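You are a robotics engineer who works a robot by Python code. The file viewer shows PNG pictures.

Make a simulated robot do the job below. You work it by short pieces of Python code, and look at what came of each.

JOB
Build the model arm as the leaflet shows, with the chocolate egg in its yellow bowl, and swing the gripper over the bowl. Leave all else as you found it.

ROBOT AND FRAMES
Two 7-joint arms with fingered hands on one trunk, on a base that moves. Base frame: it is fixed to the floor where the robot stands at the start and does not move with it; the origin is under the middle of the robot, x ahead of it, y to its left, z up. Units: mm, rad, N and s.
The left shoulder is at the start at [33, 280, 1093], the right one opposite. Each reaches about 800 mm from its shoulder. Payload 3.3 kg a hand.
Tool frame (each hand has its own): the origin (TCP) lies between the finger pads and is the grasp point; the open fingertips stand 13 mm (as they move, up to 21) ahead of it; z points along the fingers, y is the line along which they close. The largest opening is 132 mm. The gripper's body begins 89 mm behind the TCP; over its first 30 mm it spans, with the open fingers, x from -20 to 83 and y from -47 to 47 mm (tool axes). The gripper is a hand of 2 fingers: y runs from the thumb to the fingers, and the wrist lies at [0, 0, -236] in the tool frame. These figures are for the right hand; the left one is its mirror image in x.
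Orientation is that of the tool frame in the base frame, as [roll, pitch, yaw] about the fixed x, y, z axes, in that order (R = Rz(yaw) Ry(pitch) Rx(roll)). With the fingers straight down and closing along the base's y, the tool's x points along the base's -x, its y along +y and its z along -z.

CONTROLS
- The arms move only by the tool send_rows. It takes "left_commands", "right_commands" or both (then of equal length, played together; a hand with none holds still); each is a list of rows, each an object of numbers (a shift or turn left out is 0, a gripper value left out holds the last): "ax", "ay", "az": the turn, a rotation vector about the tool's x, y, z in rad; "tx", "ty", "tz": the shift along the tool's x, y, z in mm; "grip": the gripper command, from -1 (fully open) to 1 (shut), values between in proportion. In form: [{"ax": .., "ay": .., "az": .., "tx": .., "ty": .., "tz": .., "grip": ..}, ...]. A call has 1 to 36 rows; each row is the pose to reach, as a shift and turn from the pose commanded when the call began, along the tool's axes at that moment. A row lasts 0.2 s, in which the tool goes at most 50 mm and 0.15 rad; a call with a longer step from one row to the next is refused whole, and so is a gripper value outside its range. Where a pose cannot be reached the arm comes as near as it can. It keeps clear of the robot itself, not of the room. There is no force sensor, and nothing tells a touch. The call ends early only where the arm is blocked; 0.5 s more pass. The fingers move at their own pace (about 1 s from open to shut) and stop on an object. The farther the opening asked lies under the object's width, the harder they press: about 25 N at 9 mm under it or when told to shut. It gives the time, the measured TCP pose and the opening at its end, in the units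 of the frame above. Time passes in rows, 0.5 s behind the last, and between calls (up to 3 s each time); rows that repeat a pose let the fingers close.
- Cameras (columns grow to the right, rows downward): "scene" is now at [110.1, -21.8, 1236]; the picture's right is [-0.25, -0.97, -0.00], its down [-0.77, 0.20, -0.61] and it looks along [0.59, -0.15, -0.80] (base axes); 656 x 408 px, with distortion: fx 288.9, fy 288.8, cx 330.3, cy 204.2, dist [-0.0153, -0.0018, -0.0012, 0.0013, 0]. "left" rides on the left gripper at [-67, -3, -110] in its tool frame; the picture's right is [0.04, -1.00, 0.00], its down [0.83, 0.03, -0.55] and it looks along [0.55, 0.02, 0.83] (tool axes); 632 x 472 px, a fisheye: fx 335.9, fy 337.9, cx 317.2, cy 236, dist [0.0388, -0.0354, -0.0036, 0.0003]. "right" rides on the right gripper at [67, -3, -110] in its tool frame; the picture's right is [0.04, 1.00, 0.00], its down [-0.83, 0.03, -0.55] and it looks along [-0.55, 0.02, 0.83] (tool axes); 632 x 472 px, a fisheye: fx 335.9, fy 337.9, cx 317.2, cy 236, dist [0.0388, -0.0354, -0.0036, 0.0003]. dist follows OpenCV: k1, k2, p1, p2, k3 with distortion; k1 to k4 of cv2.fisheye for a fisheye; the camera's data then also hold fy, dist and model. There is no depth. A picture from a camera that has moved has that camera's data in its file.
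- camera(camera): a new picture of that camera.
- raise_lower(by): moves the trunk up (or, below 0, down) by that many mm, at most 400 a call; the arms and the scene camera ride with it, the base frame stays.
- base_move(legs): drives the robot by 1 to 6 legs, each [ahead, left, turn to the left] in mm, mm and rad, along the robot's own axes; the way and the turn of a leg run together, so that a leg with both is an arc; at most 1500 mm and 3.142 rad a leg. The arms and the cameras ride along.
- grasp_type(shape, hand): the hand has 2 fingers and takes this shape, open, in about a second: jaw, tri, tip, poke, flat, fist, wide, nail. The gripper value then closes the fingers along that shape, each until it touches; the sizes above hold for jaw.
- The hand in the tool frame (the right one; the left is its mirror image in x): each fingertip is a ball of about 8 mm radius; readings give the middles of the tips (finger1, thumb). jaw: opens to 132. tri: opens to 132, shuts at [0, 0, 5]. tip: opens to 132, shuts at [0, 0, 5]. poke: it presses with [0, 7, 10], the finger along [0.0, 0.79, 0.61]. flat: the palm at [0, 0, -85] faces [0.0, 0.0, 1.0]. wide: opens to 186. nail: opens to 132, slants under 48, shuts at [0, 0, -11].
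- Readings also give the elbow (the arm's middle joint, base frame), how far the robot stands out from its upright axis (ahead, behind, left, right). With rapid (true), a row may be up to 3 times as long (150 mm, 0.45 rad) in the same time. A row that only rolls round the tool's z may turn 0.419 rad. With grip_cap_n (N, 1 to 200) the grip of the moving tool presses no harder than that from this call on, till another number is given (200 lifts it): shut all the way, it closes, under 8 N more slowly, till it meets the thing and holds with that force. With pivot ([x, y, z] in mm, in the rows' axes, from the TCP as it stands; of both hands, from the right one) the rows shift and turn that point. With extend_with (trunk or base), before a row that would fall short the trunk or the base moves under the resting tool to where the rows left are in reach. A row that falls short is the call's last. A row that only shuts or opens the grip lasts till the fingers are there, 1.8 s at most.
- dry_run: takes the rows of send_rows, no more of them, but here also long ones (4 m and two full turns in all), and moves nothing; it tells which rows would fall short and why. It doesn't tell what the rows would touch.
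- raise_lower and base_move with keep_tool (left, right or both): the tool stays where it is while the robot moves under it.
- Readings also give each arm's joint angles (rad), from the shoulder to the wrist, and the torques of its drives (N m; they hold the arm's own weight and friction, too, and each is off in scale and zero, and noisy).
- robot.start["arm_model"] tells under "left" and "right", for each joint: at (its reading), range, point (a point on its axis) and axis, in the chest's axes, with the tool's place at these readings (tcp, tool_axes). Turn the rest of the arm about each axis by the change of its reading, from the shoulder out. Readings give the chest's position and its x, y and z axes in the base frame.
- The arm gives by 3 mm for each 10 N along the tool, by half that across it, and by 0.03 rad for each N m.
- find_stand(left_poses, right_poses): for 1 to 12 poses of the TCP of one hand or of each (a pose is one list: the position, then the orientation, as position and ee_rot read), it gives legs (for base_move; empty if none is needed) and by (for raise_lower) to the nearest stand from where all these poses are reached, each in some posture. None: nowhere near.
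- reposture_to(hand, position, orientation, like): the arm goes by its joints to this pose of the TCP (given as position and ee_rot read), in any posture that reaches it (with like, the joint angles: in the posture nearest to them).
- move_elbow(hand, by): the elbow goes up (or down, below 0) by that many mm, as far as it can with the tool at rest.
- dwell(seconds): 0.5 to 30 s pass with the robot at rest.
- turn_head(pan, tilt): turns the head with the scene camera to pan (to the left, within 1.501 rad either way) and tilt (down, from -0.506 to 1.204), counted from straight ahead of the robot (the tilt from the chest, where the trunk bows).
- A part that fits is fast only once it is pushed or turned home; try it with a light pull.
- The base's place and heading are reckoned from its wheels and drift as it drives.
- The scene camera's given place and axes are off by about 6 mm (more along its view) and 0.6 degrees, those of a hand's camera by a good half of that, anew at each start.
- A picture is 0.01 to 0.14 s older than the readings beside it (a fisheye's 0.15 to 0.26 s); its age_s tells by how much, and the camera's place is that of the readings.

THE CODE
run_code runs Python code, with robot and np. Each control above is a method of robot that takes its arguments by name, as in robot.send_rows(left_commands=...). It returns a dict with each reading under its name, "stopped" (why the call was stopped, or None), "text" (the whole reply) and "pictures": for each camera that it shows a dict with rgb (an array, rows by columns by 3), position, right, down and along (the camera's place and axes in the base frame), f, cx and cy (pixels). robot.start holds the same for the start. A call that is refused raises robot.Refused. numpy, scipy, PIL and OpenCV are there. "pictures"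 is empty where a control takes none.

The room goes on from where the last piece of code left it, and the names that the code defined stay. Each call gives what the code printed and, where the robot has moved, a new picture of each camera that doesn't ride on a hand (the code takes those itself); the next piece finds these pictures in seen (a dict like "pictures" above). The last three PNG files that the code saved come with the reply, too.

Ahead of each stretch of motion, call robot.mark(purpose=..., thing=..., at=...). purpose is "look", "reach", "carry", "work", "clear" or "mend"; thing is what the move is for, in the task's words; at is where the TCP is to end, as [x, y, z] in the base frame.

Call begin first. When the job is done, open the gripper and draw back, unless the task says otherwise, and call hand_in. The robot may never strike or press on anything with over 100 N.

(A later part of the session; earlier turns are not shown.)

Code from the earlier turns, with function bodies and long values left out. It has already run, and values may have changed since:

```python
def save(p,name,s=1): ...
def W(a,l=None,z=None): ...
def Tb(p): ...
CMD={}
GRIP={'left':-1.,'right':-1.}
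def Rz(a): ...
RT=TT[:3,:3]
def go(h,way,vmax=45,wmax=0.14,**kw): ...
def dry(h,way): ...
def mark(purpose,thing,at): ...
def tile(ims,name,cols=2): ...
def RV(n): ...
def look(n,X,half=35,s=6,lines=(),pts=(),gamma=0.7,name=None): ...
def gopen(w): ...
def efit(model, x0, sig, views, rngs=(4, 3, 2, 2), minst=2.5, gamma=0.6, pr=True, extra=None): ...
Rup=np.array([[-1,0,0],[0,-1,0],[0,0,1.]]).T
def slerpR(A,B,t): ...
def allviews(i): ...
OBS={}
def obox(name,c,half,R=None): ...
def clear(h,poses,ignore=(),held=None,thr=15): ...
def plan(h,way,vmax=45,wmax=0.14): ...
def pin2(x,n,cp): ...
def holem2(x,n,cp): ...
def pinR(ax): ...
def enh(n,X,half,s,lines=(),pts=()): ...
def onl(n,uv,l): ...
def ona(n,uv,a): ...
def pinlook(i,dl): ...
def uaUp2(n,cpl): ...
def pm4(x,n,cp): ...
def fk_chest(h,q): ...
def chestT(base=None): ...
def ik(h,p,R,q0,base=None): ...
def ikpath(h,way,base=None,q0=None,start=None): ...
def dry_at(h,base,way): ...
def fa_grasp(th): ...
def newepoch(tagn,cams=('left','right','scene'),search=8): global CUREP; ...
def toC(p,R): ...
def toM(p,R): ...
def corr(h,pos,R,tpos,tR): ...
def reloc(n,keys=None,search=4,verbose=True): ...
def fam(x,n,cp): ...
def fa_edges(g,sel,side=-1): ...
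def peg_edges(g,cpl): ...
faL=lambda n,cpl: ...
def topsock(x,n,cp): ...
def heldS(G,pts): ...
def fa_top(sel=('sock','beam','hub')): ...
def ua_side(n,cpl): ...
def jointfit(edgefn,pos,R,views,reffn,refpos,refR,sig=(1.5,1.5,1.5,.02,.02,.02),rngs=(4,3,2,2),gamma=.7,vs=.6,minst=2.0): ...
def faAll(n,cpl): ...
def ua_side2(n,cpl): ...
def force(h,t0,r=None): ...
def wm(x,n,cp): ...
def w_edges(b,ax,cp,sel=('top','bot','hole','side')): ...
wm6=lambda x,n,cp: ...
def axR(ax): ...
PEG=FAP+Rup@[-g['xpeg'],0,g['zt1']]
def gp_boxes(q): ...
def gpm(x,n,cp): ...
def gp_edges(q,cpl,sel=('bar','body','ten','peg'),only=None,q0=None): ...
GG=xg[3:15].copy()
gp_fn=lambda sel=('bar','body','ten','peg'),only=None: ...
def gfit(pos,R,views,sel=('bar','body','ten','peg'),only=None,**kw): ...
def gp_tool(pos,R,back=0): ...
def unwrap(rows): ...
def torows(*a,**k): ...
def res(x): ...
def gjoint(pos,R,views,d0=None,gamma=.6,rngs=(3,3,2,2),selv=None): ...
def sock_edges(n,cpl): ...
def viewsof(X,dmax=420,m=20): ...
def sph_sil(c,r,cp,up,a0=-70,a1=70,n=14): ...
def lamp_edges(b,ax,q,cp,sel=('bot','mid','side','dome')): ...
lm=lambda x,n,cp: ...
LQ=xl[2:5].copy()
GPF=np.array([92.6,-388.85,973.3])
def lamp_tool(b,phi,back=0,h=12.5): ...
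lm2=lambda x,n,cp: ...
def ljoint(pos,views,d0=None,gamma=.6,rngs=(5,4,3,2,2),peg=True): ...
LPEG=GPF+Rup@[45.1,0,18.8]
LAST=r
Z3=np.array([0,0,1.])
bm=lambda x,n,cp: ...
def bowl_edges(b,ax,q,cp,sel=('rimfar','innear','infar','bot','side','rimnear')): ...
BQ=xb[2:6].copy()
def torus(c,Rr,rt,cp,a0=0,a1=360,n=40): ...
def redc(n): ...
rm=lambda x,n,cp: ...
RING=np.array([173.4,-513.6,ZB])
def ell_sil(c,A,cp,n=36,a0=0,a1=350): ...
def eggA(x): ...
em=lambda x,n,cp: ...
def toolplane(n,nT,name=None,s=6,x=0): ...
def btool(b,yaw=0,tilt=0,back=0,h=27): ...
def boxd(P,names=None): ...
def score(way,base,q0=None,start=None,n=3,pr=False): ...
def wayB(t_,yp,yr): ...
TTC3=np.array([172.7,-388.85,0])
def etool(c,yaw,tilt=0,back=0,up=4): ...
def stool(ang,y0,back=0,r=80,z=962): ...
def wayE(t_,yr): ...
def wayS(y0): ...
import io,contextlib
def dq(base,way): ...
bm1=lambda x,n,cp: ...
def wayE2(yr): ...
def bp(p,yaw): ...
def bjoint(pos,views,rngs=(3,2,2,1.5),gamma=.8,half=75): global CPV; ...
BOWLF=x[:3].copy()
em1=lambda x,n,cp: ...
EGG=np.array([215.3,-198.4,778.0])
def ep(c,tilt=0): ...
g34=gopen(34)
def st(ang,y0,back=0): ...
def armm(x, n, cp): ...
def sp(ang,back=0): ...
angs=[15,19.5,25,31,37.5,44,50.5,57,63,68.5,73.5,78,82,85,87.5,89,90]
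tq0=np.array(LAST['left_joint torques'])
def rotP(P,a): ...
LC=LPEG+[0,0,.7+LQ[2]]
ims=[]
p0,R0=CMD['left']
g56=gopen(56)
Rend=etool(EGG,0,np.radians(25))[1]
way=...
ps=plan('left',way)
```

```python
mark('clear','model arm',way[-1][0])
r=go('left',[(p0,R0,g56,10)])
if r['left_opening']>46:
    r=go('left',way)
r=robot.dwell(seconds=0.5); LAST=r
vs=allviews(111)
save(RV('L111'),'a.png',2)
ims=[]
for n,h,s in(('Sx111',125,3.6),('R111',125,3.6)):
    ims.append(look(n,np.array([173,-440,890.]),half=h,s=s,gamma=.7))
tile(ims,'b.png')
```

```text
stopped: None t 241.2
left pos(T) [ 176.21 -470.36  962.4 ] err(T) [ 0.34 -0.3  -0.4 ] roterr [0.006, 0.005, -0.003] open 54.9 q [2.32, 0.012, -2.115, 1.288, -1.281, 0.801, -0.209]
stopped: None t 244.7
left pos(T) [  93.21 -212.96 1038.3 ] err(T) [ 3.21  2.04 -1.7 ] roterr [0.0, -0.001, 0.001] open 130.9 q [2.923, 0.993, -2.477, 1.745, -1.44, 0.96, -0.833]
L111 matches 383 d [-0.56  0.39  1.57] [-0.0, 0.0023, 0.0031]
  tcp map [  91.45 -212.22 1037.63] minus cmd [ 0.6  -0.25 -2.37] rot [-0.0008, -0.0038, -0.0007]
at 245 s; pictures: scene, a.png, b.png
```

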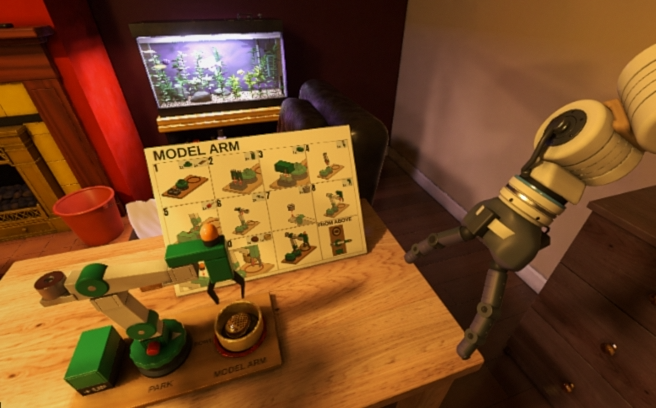

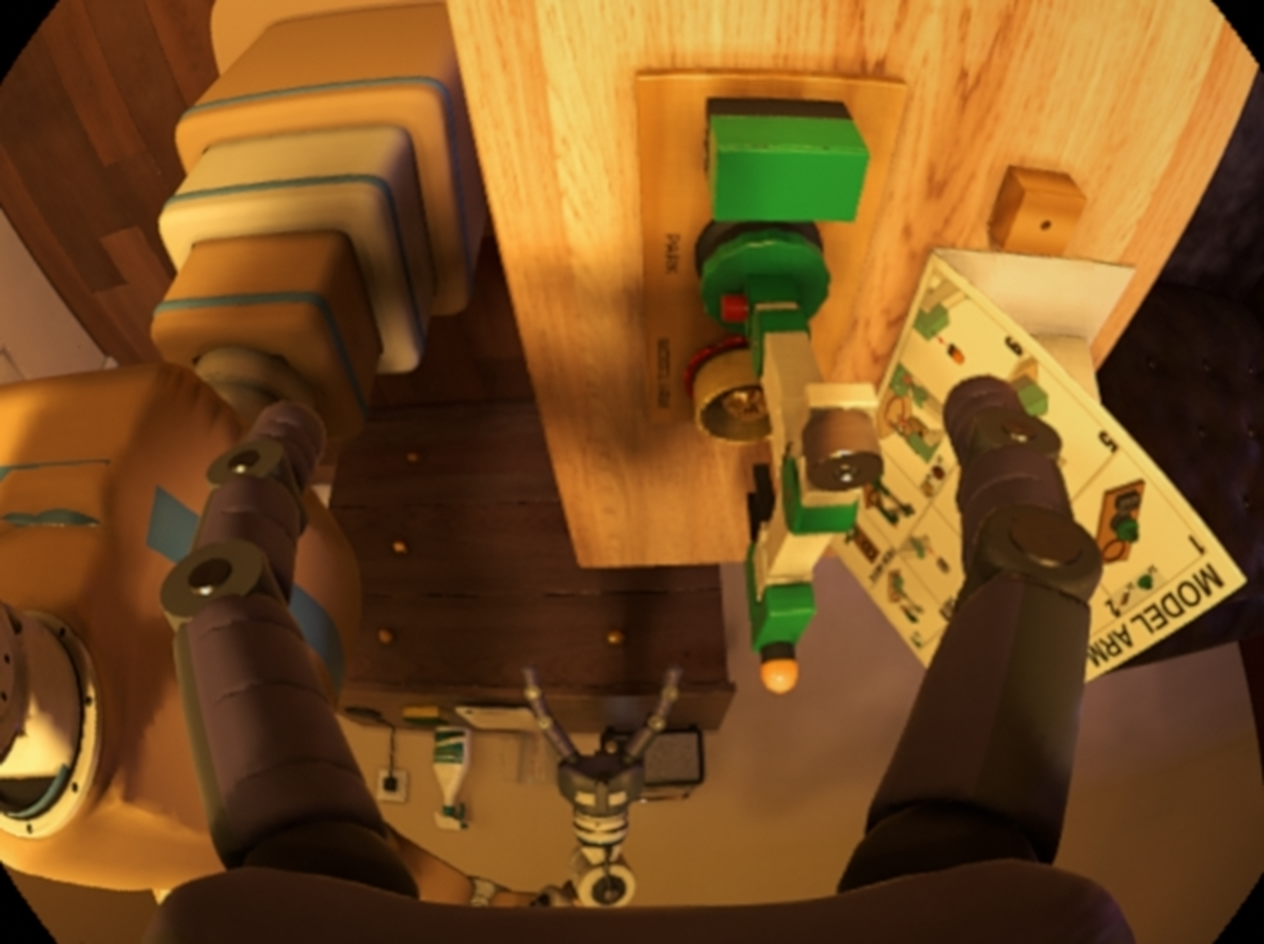

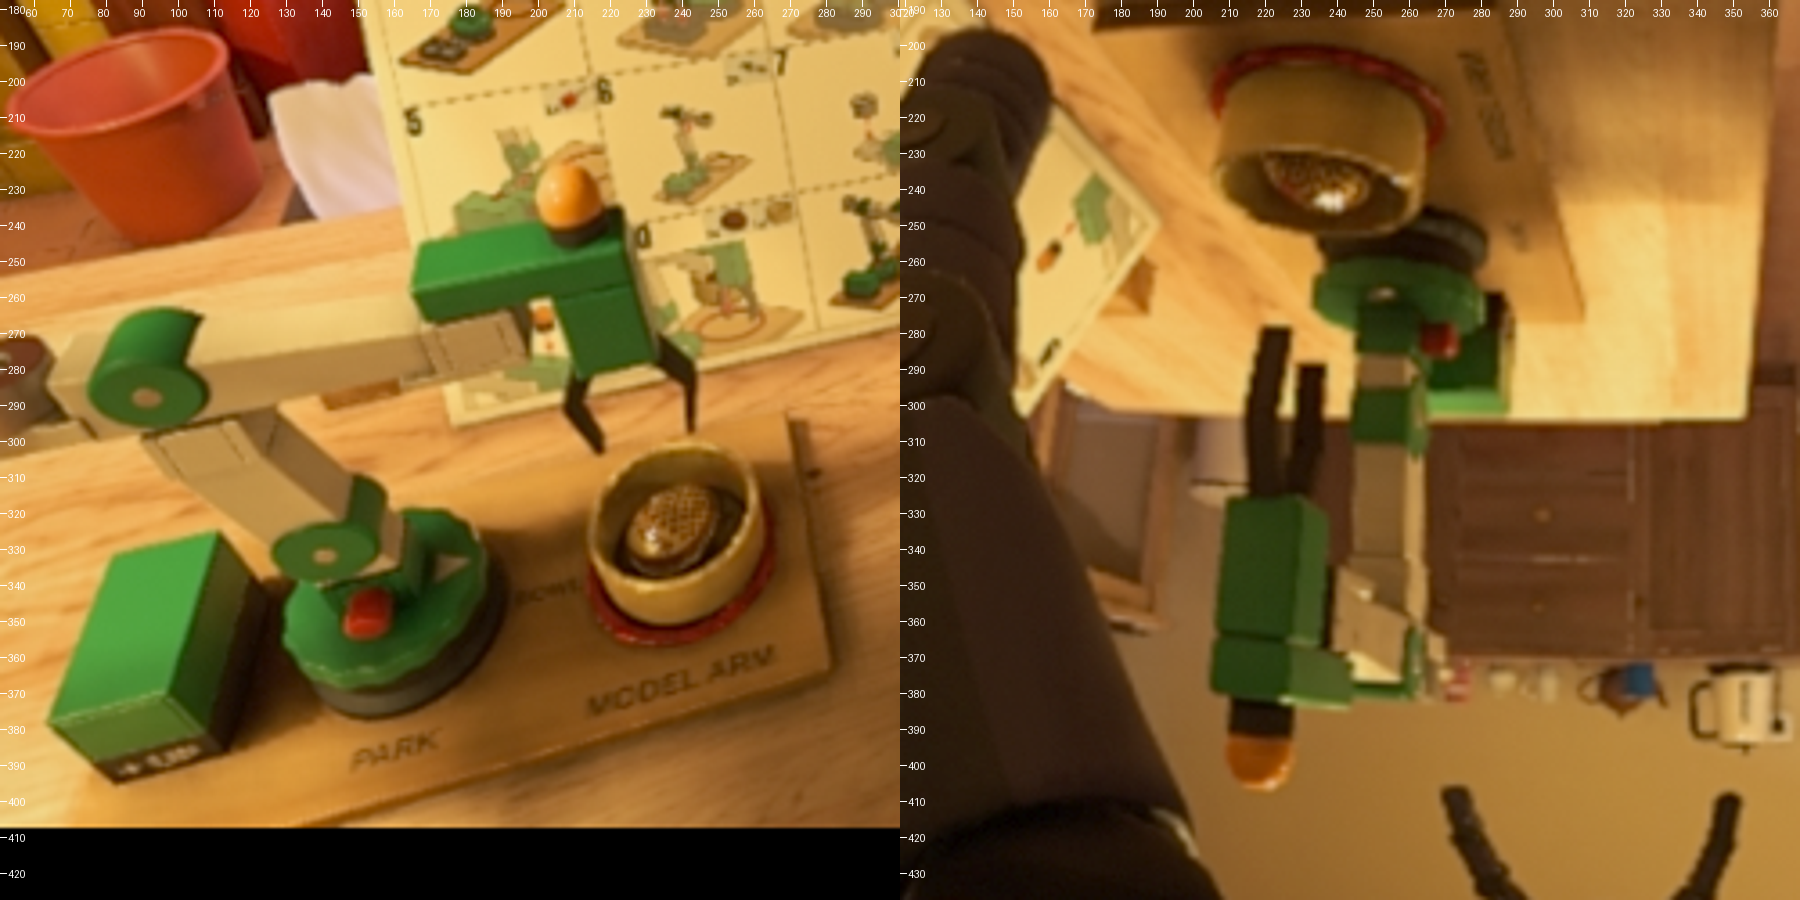

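```python
lmF=lambda x,n,cp:[sph_sil(x[:3],LQ[0],cp,Z3,-95,95,14)]
xL=efit(lmF,rotP(LC,np.radians(91)),[3,3,3],vs,rngs=(3,2,2),gamma=.8)
d=xL[:3]-TTC3; print('lamp',xL[:3],'angle',np.degrees(np.arctan2(d[1],d[0]))%360-180,'z want',LC[2])
bmF=lambda x,n,cp:bowl_edges(x[:3],Z3,BQ,cp,('innear','infar') )
xB=efit(bmF,BOWLF+[-1,0,0],[2,2,1],['Sx111','R111'],rngs=(2,2,1.5),gamma=.8); print('bowl-ring',xB[:3]-RING,'gripper-bowl',(xL[:3]-xB[:3])[:2])
Wp=rotP(PEG,np.radians(91))
xW=efit(wm6,[*(Wp-[0,0,1.5]),0,0],[2,2,2,.01,.01],['L111','Sx111'],rngs=(3,2,2)); print('weight',xW[:3]-Wp)
tile([look('L111',Wp+[0,0,8],half=40,s=9,gamma=.8),look('L111',np.array([160,-385,828.]),half=40,s=9,gamma=.8),look('Sx111',Wp+[0,0,8],half=40,s=9),look('L111',np.array([173,-298,810.]),half=60,s=6,gamma=.8)],'a.png')
print(LAST['left_opening'],LAST['right_opening'])
```

```text
fit [174.194, -513.777, 1010.414] +- [0.278, 0.357, 0.288] rms 0.44 used 41/42
lamp [ 174.19 -513.78 1010.41] angle 90.68535129032546 z want 1011.4311051806152
fit [173.831, -514.404, 775.963] +- [0.44, 0.407, 0.424] rms 0.49 used 59/64
bowl-ring [ 0.43 -0.8   0.14] gripper-bowl [0.36 0.63]
fit [171.638, -320.772, 962.832, 0.011, -0.002] +- [0.222, 0.251, 0.16, 0.008, 0.008] rms 0.69 used 101/116
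weight [ 0.13 -0.11 -1.38]
130.9 132.1
at 245 s; pictures: a.png
```

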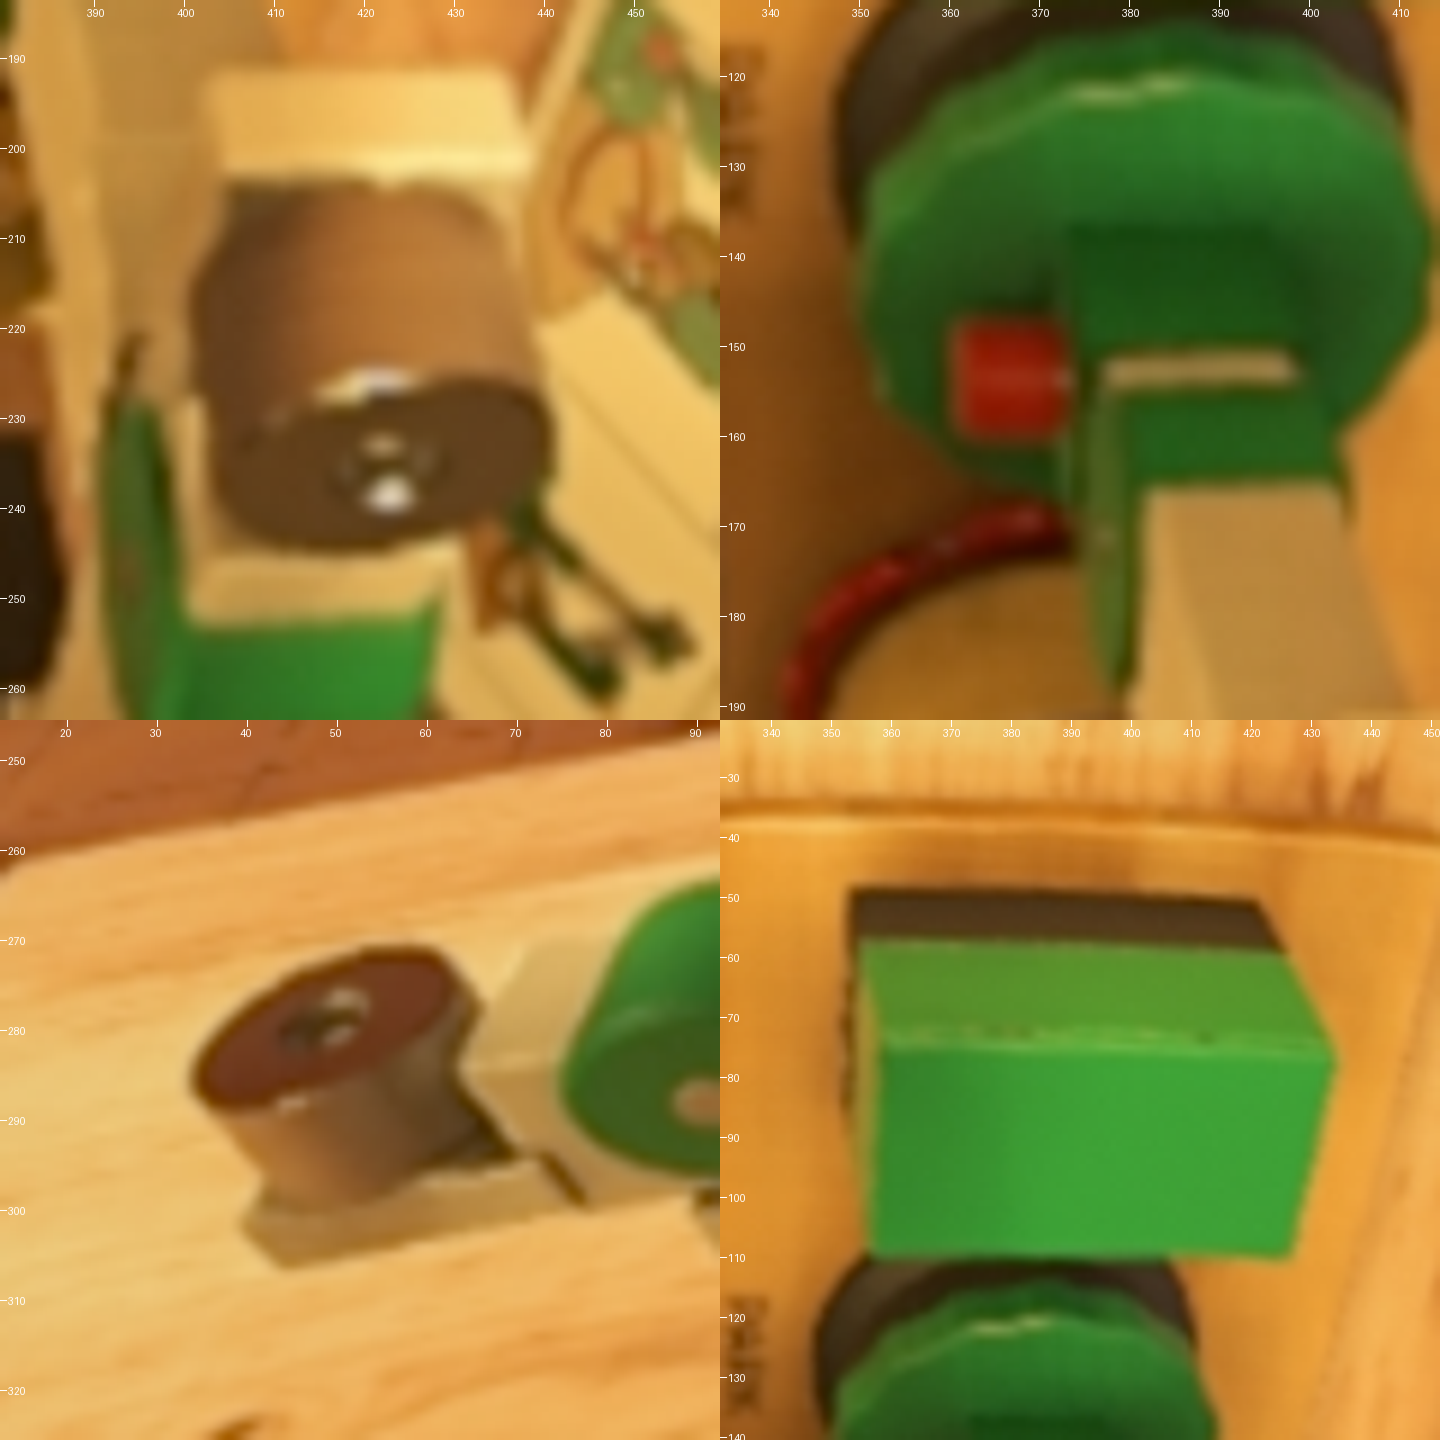

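Request:
hand_in()

```text
Handed in.
```

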